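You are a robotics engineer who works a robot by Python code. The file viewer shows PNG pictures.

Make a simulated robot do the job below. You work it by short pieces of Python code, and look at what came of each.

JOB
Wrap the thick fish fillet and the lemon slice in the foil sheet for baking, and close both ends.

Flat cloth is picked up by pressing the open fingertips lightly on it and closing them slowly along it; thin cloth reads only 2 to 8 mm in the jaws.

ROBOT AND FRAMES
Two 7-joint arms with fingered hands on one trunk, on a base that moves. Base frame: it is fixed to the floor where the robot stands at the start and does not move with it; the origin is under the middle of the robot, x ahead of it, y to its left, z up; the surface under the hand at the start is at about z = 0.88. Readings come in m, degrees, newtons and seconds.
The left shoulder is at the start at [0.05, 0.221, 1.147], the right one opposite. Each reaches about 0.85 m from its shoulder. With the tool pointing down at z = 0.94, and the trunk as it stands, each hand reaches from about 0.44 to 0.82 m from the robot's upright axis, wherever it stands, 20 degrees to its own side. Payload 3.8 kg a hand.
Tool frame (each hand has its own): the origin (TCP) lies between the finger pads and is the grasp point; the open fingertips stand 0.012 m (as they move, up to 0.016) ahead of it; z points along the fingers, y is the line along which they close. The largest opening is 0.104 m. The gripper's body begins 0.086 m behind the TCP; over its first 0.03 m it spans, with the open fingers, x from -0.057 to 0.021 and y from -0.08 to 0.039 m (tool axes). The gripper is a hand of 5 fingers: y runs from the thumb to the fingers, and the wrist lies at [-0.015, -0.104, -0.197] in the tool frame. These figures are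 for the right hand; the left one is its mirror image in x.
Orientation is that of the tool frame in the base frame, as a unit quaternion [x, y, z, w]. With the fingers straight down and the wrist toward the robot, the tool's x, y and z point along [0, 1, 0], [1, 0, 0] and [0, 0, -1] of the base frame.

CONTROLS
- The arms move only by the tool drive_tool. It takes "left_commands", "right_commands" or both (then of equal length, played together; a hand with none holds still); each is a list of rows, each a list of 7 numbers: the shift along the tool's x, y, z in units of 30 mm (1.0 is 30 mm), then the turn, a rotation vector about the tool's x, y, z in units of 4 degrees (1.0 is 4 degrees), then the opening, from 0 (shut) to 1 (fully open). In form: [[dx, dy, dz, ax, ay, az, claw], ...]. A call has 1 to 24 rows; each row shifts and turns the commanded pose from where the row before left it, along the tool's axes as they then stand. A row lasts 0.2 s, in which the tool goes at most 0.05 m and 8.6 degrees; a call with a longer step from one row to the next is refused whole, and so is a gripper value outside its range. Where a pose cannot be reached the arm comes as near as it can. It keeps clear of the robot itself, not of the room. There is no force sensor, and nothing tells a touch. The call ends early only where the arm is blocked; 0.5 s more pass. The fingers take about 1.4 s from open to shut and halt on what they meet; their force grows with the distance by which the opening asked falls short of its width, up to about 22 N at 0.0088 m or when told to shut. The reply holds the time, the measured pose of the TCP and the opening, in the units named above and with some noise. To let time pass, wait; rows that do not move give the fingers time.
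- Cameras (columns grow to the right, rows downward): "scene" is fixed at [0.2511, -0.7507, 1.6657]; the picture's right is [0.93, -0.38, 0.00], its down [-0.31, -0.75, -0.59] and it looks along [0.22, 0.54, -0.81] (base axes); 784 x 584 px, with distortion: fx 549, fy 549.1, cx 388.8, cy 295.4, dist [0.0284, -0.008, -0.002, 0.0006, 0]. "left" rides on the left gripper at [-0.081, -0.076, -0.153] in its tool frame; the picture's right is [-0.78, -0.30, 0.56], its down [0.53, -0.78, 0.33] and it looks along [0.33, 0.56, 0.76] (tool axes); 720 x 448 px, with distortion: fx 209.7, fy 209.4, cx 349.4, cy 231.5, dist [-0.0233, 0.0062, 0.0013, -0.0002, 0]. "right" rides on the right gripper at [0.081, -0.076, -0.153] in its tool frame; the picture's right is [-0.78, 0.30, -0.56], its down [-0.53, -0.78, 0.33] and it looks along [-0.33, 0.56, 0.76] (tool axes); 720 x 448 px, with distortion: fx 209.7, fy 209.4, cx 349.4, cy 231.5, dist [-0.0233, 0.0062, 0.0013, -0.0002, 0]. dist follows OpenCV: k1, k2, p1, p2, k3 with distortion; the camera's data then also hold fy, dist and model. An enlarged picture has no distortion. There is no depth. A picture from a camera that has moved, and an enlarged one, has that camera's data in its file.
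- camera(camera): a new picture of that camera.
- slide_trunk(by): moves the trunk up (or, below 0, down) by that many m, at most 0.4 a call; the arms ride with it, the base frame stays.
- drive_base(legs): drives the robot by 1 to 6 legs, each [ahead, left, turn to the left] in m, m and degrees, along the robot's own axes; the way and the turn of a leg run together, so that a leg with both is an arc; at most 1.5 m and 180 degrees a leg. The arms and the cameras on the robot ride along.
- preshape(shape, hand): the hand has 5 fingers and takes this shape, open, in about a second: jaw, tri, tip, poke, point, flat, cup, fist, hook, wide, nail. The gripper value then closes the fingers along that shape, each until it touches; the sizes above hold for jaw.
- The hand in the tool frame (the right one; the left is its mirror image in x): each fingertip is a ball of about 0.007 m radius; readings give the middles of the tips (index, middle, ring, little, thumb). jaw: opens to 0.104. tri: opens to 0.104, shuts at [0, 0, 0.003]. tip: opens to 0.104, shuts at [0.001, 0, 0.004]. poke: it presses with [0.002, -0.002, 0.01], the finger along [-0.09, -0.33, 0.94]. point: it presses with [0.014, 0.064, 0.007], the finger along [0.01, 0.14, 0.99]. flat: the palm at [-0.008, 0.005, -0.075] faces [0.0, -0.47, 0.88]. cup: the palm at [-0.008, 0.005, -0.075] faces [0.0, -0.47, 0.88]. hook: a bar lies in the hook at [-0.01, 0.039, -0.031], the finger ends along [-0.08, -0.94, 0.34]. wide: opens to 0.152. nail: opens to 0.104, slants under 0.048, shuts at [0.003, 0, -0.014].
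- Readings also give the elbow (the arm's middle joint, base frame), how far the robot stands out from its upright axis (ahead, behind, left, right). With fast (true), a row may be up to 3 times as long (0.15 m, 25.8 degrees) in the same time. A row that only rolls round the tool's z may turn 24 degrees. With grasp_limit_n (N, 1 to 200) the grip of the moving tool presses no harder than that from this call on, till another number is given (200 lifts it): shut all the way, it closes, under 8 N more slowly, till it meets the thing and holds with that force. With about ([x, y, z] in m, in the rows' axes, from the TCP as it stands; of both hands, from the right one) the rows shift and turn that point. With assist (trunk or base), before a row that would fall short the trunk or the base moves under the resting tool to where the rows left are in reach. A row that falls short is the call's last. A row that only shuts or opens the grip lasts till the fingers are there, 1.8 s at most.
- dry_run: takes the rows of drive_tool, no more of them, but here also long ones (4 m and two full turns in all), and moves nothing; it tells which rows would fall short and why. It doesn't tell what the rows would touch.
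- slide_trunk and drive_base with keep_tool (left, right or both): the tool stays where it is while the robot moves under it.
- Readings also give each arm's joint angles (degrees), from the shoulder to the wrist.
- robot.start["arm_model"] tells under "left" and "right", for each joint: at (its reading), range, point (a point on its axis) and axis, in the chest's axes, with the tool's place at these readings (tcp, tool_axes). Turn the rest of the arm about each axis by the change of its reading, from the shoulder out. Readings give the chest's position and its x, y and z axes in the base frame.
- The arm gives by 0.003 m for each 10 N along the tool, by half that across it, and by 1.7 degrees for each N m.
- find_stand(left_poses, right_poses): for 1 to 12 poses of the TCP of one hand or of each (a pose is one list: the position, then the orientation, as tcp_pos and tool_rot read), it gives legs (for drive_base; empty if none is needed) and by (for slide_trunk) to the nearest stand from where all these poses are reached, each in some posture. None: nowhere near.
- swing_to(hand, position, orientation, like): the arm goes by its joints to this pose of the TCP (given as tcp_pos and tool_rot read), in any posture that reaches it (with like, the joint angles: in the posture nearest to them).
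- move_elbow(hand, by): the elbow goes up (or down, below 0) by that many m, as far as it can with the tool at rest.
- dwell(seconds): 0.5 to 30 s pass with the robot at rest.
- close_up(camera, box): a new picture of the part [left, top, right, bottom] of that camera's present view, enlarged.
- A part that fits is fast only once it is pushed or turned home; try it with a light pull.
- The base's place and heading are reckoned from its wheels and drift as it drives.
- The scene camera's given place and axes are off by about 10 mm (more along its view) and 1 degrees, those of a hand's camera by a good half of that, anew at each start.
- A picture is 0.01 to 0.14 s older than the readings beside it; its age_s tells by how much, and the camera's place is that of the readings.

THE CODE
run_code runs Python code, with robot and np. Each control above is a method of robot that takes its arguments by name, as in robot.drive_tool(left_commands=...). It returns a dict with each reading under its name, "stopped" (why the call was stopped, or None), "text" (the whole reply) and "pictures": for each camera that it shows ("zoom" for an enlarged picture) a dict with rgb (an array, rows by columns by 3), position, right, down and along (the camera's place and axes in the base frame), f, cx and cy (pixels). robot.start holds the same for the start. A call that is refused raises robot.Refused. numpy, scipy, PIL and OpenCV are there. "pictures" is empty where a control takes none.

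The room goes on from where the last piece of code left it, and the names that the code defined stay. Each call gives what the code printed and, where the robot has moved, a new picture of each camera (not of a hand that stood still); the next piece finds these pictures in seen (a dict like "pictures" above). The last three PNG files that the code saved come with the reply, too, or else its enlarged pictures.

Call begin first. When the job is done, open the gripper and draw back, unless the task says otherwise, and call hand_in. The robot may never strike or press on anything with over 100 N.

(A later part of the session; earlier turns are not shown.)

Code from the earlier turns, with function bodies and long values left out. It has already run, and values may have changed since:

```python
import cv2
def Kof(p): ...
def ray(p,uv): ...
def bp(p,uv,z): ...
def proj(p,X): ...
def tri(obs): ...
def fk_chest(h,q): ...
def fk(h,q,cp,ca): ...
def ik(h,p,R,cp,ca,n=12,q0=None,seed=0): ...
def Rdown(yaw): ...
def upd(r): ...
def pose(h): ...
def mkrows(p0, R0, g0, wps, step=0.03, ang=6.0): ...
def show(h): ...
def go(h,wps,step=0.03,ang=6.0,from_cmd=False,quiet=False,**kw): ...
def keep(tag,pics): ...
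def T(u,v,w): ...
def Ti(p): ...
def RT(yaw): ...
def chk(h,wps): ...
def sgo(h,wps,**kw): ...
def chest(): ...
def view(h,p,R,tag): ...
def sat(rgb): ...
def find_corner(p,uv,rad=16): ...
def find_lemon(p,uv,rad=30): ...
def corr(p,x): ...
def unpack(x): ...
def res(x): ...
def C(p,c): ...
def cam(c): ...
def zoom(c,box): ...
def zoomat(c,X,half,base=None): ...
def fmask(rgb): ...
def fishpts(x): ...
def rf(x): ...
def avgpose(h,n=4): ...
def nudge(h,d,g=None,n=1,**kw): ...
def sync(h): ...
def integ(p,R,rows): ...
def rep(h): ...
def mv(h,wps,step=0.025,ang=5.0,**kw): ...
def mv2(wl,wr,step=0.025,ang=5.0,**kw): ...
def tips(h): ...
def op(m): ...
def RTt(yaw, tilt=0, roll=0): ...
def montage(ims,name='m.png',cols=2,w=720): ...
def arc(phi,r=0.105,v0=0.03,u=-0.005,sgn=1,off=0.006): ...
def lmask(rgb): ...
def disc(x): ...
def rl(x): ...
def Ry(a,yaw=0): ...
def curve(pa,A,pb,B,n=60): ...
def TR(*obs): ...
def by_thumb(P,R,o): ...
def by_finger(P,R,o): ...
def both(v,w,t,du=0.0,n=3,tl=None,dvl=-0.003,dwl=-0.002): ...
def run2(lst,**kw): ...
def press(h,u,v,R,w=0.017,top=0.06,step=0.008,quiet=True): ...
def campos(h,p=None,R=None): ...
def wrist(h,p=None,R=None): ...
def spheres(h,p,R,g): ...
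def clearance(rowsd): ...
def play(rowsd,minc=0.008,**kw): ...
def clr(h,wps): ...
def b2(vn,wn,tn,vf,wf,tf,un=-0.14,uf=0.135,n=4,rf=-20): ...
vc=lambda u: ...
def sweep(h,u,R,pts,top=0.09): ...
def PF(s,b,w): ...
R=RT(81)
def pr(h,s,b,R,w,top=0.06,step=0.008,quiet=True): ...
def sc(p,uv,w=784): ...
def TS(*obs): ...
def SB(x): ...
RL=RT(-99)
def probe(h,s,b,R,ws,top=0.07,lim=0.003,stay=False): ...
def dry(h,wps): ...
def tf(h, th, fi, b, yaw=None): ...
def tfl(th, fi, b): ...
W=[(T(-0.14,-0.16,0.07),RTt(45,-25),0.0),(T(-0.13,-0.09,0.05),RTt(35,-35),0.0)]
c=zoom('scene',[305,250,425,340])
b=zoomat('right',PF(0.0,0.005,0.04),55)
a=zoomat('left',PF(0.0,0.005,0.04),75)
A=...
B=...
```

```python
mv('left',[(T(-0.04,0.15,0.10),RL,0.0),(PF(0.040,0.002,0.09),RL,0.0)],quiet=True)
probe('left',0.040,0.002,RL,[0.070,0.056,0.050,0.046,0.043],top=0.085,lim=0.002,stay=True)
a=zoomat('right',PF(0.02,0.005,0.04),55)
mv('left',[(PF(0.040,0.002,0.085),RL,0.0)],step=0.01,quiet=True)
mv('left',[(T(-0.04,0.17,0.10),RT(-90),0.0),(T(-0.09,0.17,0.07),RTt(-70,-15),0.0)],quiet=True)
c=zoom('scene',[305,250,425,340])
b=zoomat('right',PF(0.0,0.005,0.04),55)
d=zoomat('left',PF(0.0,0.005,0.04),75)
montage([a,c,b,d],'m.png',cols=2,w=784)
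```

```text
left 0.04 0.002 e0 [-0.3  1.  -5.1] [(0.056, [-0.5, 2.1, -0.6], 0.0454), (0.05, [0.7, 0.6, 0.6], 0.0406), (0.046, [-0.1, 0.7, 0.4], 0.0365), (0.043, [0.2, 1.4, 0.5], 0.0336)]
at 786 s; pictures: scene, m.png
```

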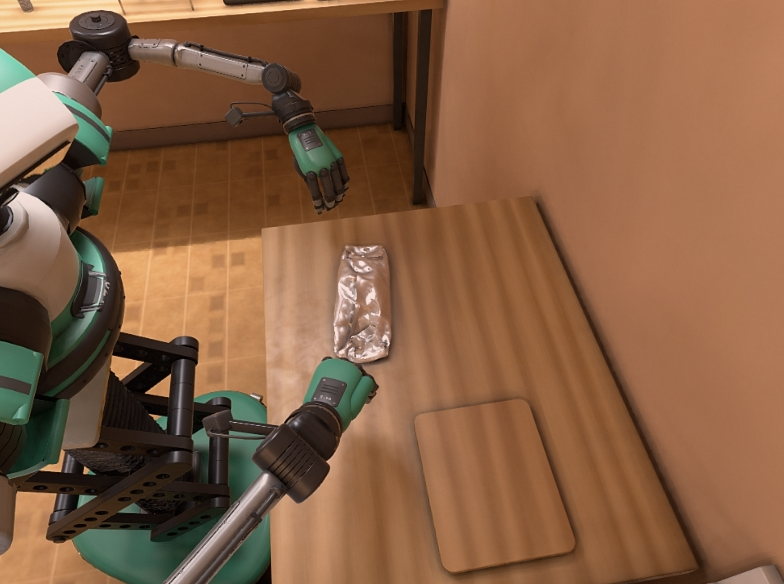

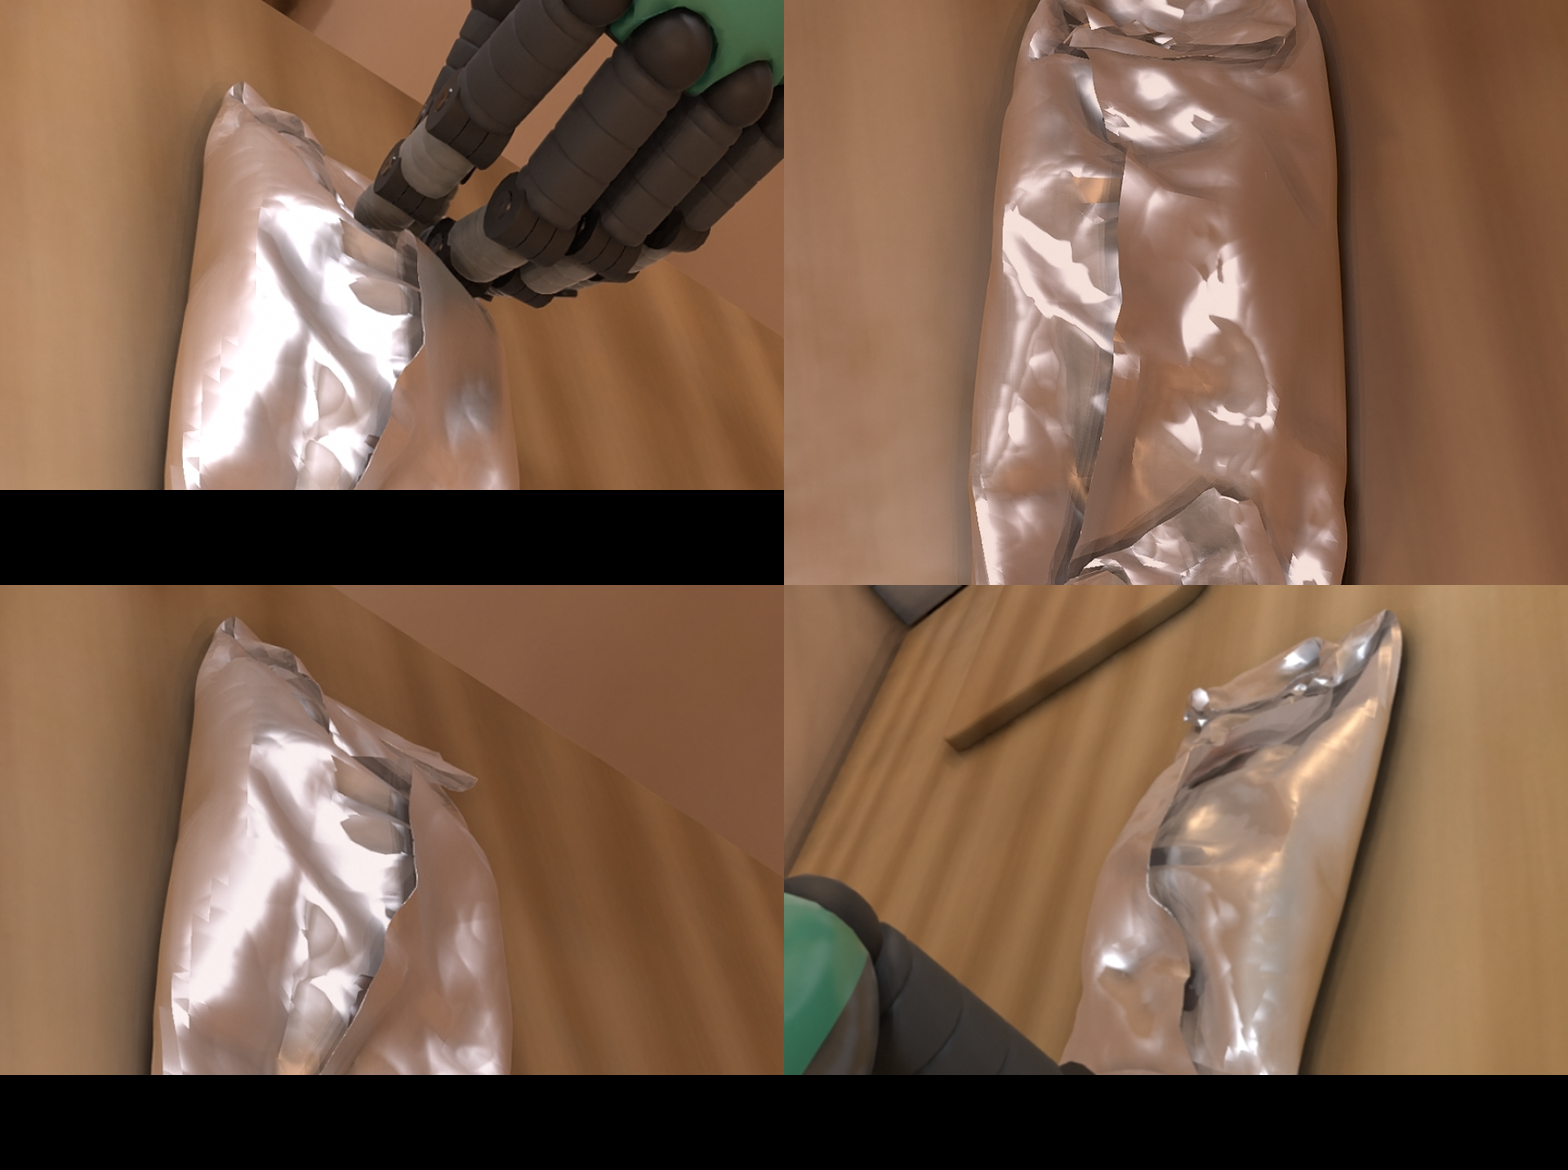

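```python
mv('right',[(T(-0.07,-0.16,0.10),R,0.0),(PF(-0.056,0.004,0.085),R,0.0)],quiet=True)
probe('right',-0.056,0.004,R,[0.060,0.048,0.042,0.038],top=0.08,lim=0.002,stay=True)
a=zoomat('left',PF(-0.03,0.005,0.04),60)
mv('right',[(PF(-0.056,0.004,0.08),R,0.0)],step=0.01,quiet=True)
probe('right',-0.012,0.003,R,[0.070,0.060,0.055,0.051],top=0.08,lim=0.0015,stay=True)
e=zoomat('left',PF(-0.01,0.005,0.04),60)
mv('right',[(PF(-0.012,0.003,0.09),R,0.0)],step=0.01,quiet=True)
mv('right',[(T(-0.07,-0.17,0.10),R,0.0),(T(-0.10,-0.22,0.07),RTt(65,-15),0.0)],quiet=True)
c=zoom('scene',[305,250,425,340])
b=zoomat('right',PF(-0.01,0.005,0.04),60)
d=zoomat('left',PF(0.0,0.005,0.04),75)
montage([a,e,c,b,d],'m.png',cols=2,w=784)
```

```text
right -0.056 0.004 e0 [ 2.1  1.1 -0.4] [(0.048, [-1.1, -1.1, 0.8], 0.0441), (0.042, [-1.1, -1.6, 1.3], 0.0389), (0.038, [-0.7, -1.1, 1.0], 0.0346)]
right -0.012 0.003 e0 [-0.4  1.7  1.4] [(0.06, [1.2, -0.2, -0.4], 0.0569), (0.055, [2.0, -0.5, -0.3], 0.052), (0.051, [1.1, -0.4, 0.2], 0.0485)]
at 806 s; pictures: scene, m.png
```

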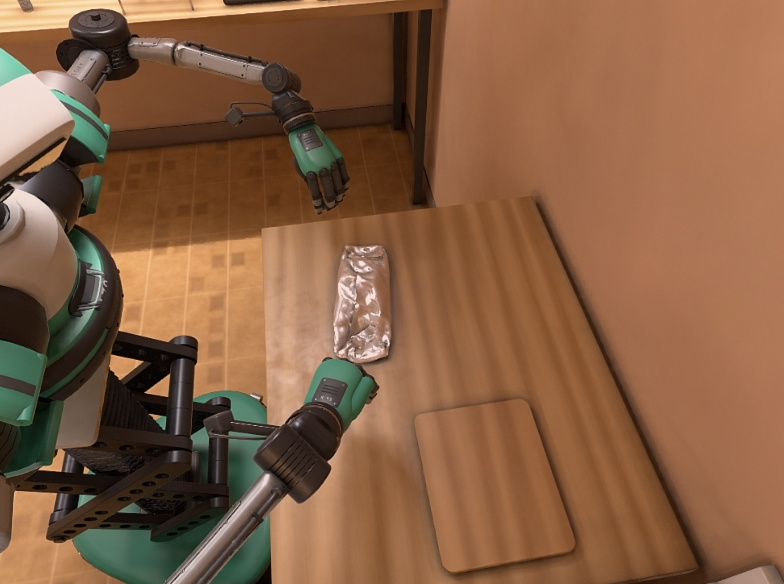

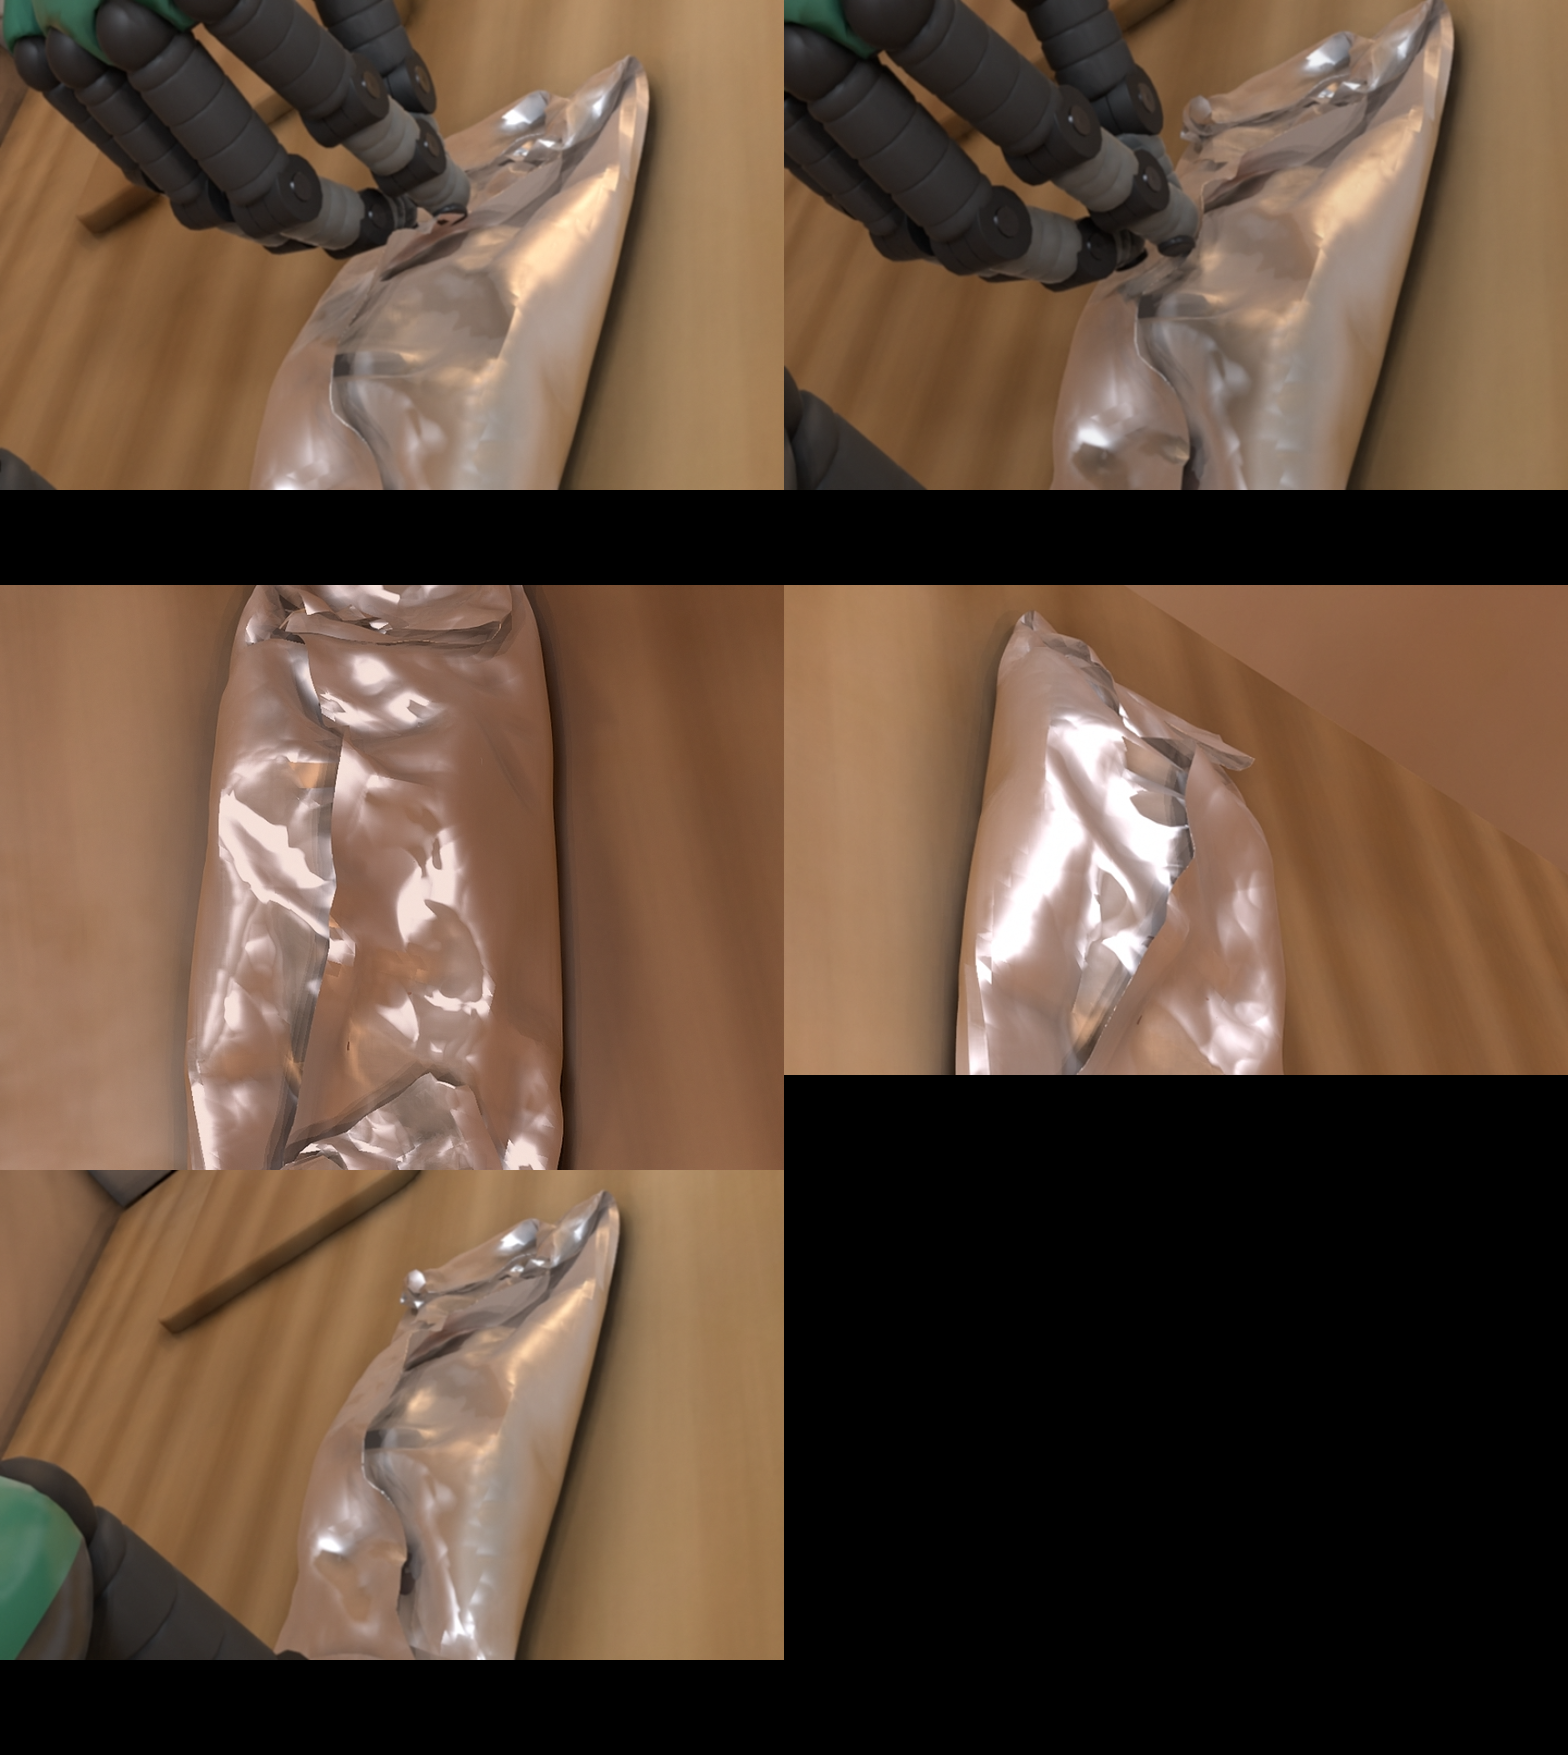

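```python
mv('right',[(T(-0.07,-0.16,0.10),R,0.0),(PF(-0.072,0.014,0.085),R,0.0)],quiet=True)
probe('right',-0.072,0.014,R,[0.052,0.040,0.035,0.031],top=0.08,lim=0.002,stay=True)
a=zoomat('left',PF(-0.05,0.005,0.03),60)
mv('right',[(PF(-0.072,0.014,0.085),R,0.0)],step=0.01,quiet=True)
mv('right',[(T(-0.07,-0.17,0.10),R,0.0),(T(-0.10,-0.22,0.07),RTt(65,-15),0.0)],quiet=True)
c=zoom('scene',[275,230,455,372])
b=zoomat('right',PF(-0.03,0.005,0.03),70)
d=zoomat('left',PF(-0.03,0.005,0.03),60)
montage([a,d,c,b],'m.png',cols=2,w=784)
```

```text
right -0.072 0.014 e0 [0.9 0.7 0.7] [(0.04, [-0.9, -1.0, -0.4], 0.0362), (0.035, [0.5, -0.7, 0.4], 0.032), (0.031, [-1.0, -0.0, -0.9], 0.0269)]
at 820 s; pictures: scene, m.png
```

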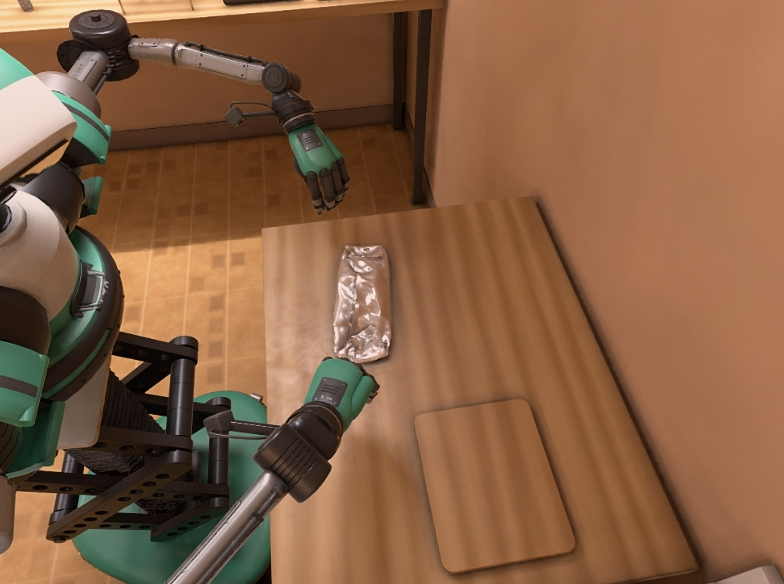

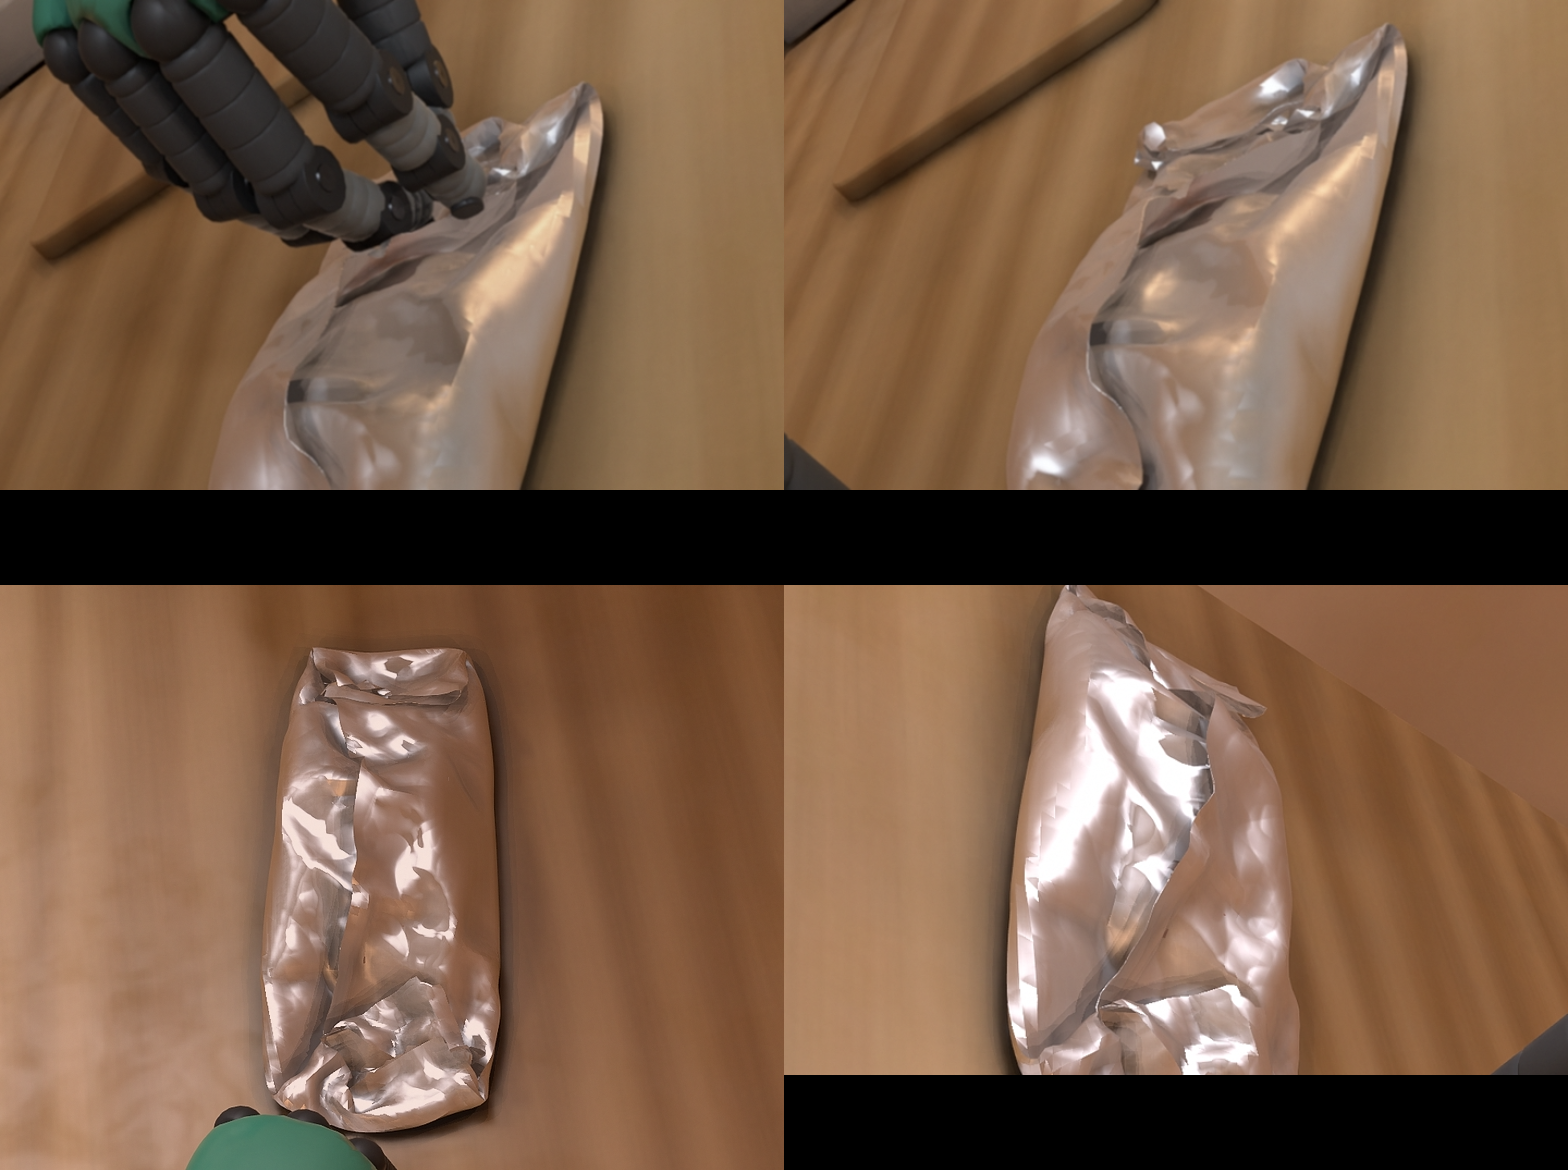

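```python
mv('right',[(T(-0.03,-0.22,0.10),RT(75),0.0),(T(0.125,-0.11,0.075),RTt(85,-15),0.0)],quiet=True)
mv('left',[(T(-0.02,0.19,0.10),RT(-85),0.0),(T(0.10,0.13,0.075),RTt(-85,-15),0.0)],quiet=True)
a=zoomat('right',PF(-0.04,0.0,0.02),130)
b=zoomat('left',PF(0.04,0.0,0.02),130)
c=zoomat('right',PF(-0.10,0.0,0.02),70)
d=zoomat('left',PF(0.095,0.0,0.02),70)
montage([a,b,c,d],'m.png',cols=2,w=784)
```

```text
at 829 s; pictures: scene, right, left, m.png
```

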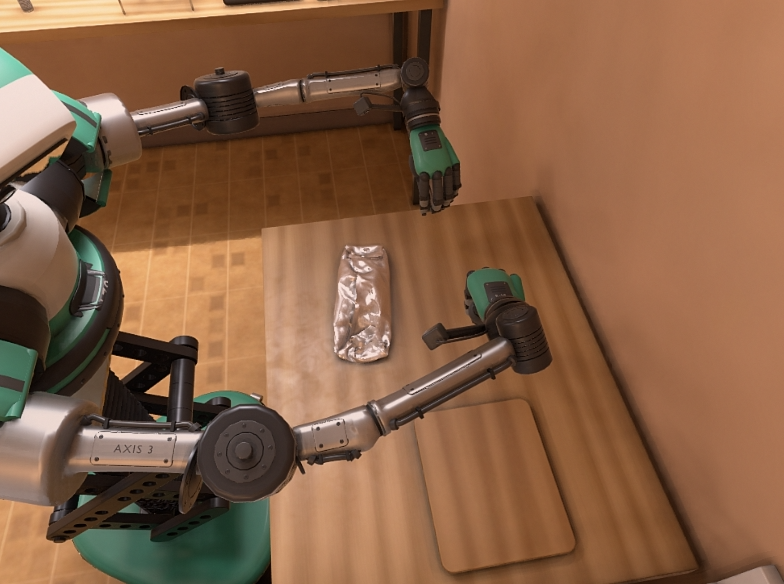

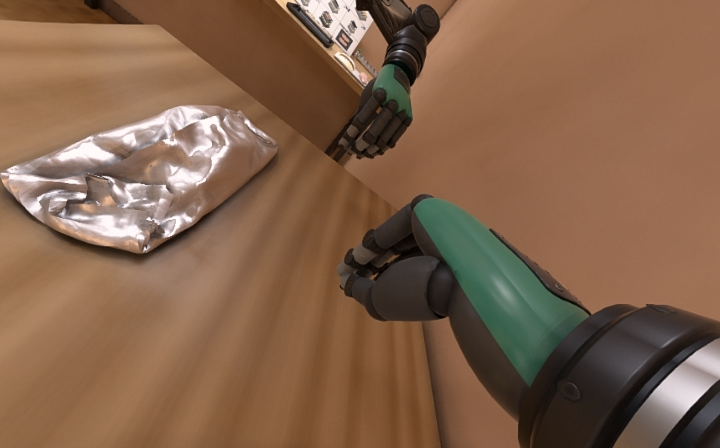

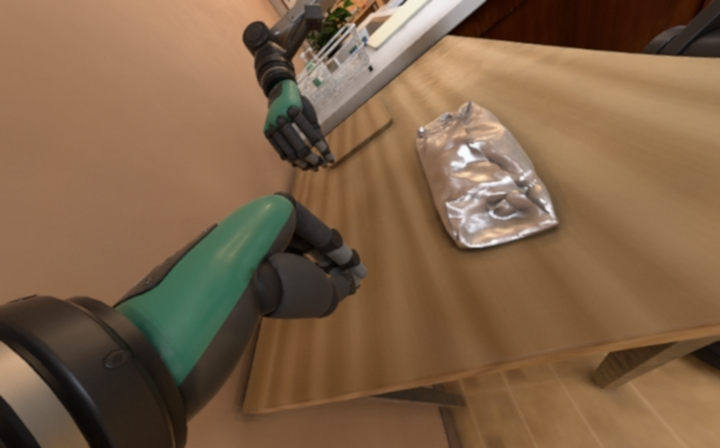

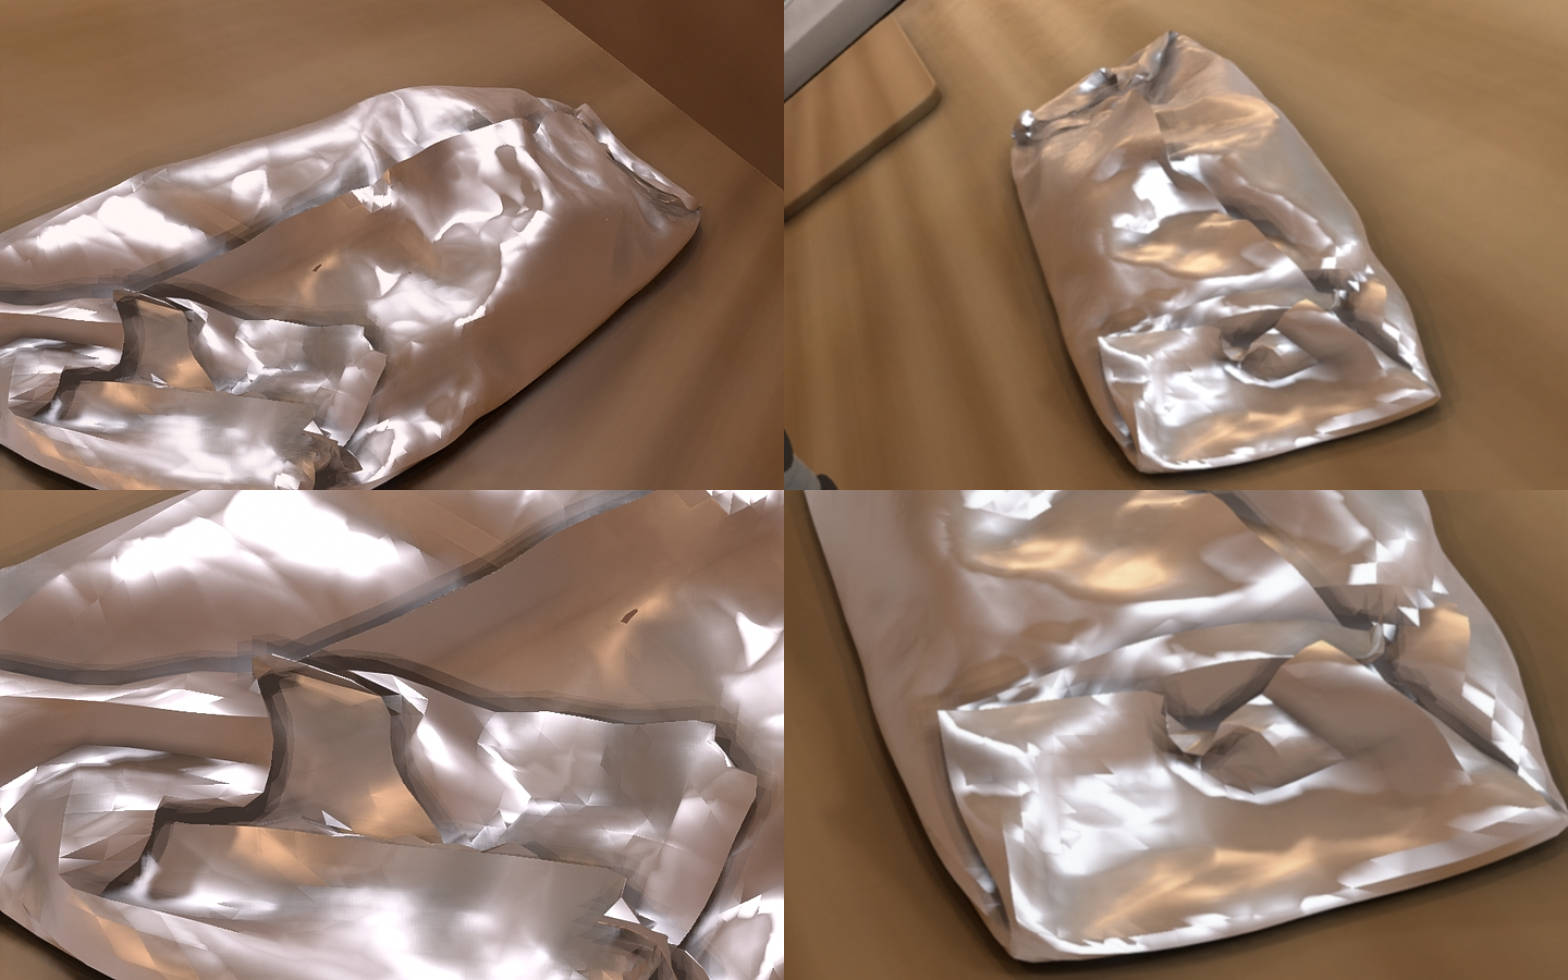

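```python
before=zoom('scene',[275,230,455,372])
mv2([(T(0.04,0.19,0.17),RT(-80),None),(T(-0.06,0.26,0.20),RT(-65),1.0)],[(T(0.05,-0.20,0.17),RT(75),None),(T(-0.06,-0.36,0.20),RT(55),1.0)],grasp_limit_n=200)
upd(robot.dwell(seconds=10))
after=zoom('scene',[275,230,455,372])
print(np.abs(cv2.GaussianBlur(after['rgb'],(9,9),0).astype(int)-cv2.GaussianBlur(before['rgb'],(9,9),0).astype(int)).mean())
montage([before,after],'m.png',cols=2,w=784)
```

```text
left tcp [-0.06    0.2612  0.1935] err mm [ 0.   1.2 -6.5] deg 0.6 open 0.0983 q [92, 78, -61, 97, 116, -85, -41] t 834.6
right tcp [-0.0597 -0.3617  0.2012] err mm [ 0.3 -1.7  1.2] deg 0.4 open 0.0663 q [105, 79, -74, 105, 114, -77, -26] t 834.6
3.90563986278272
at 845 s; pictures: scene, right, left, m.png
```

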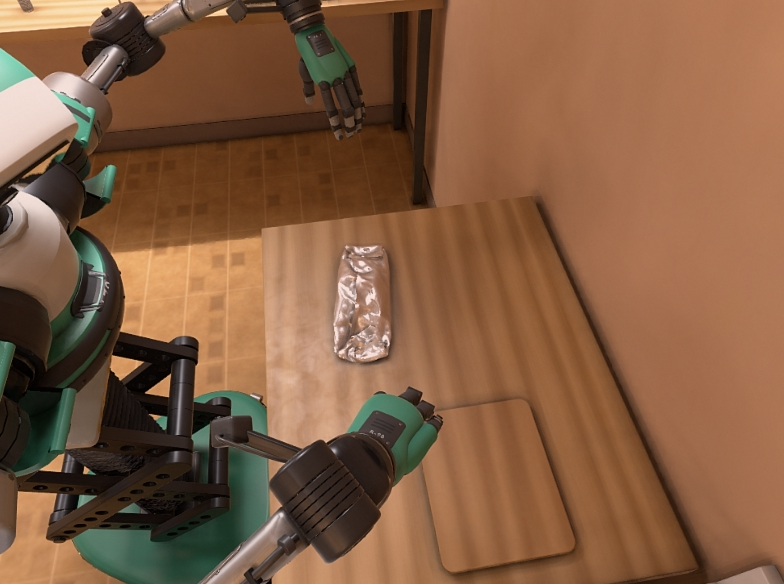

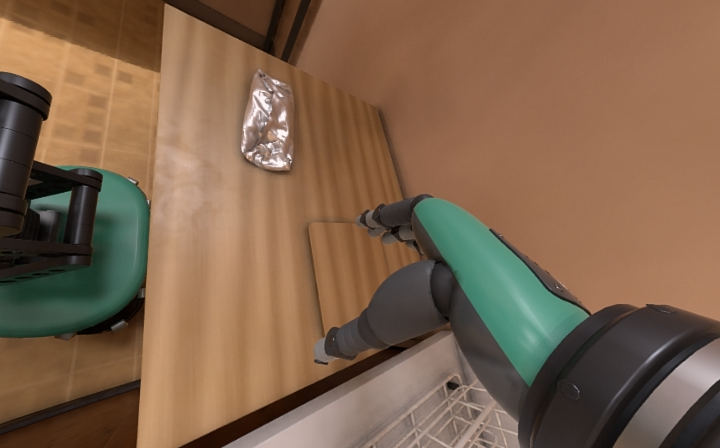

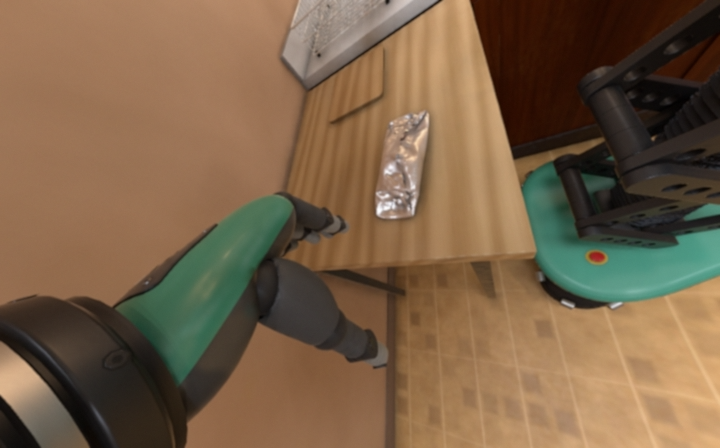

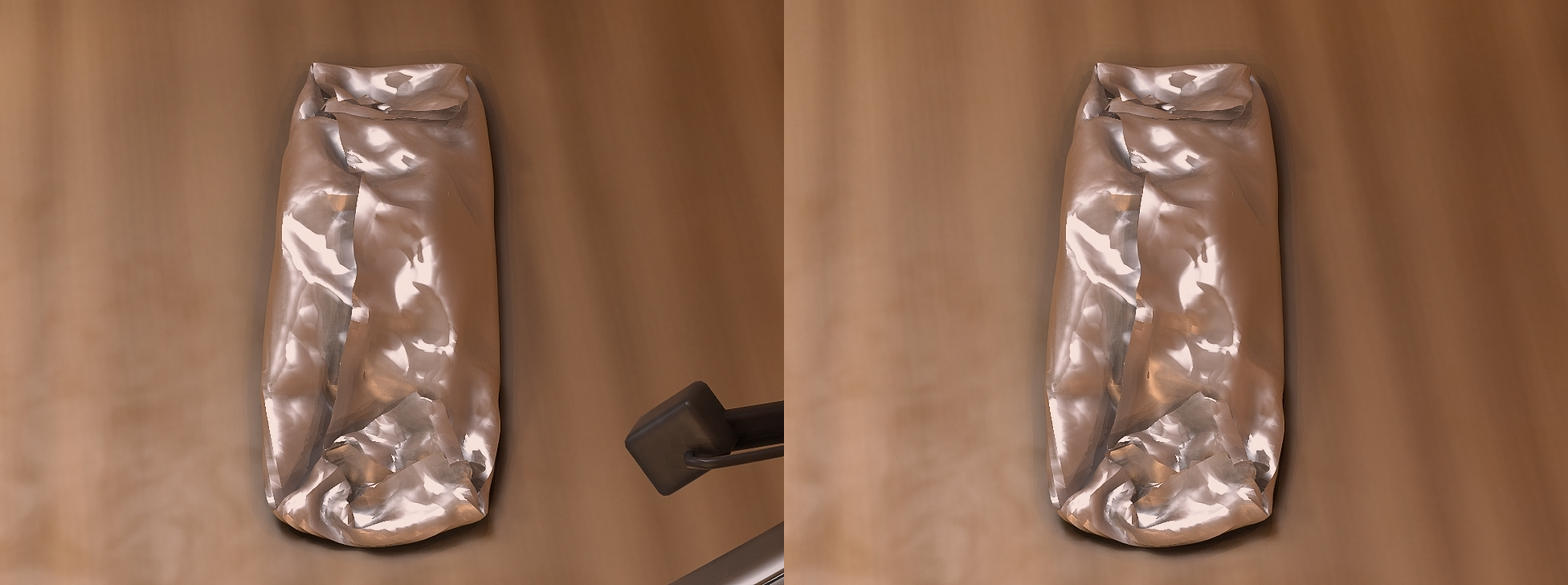

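Request:
hand_in()

```text
Handed in.
```

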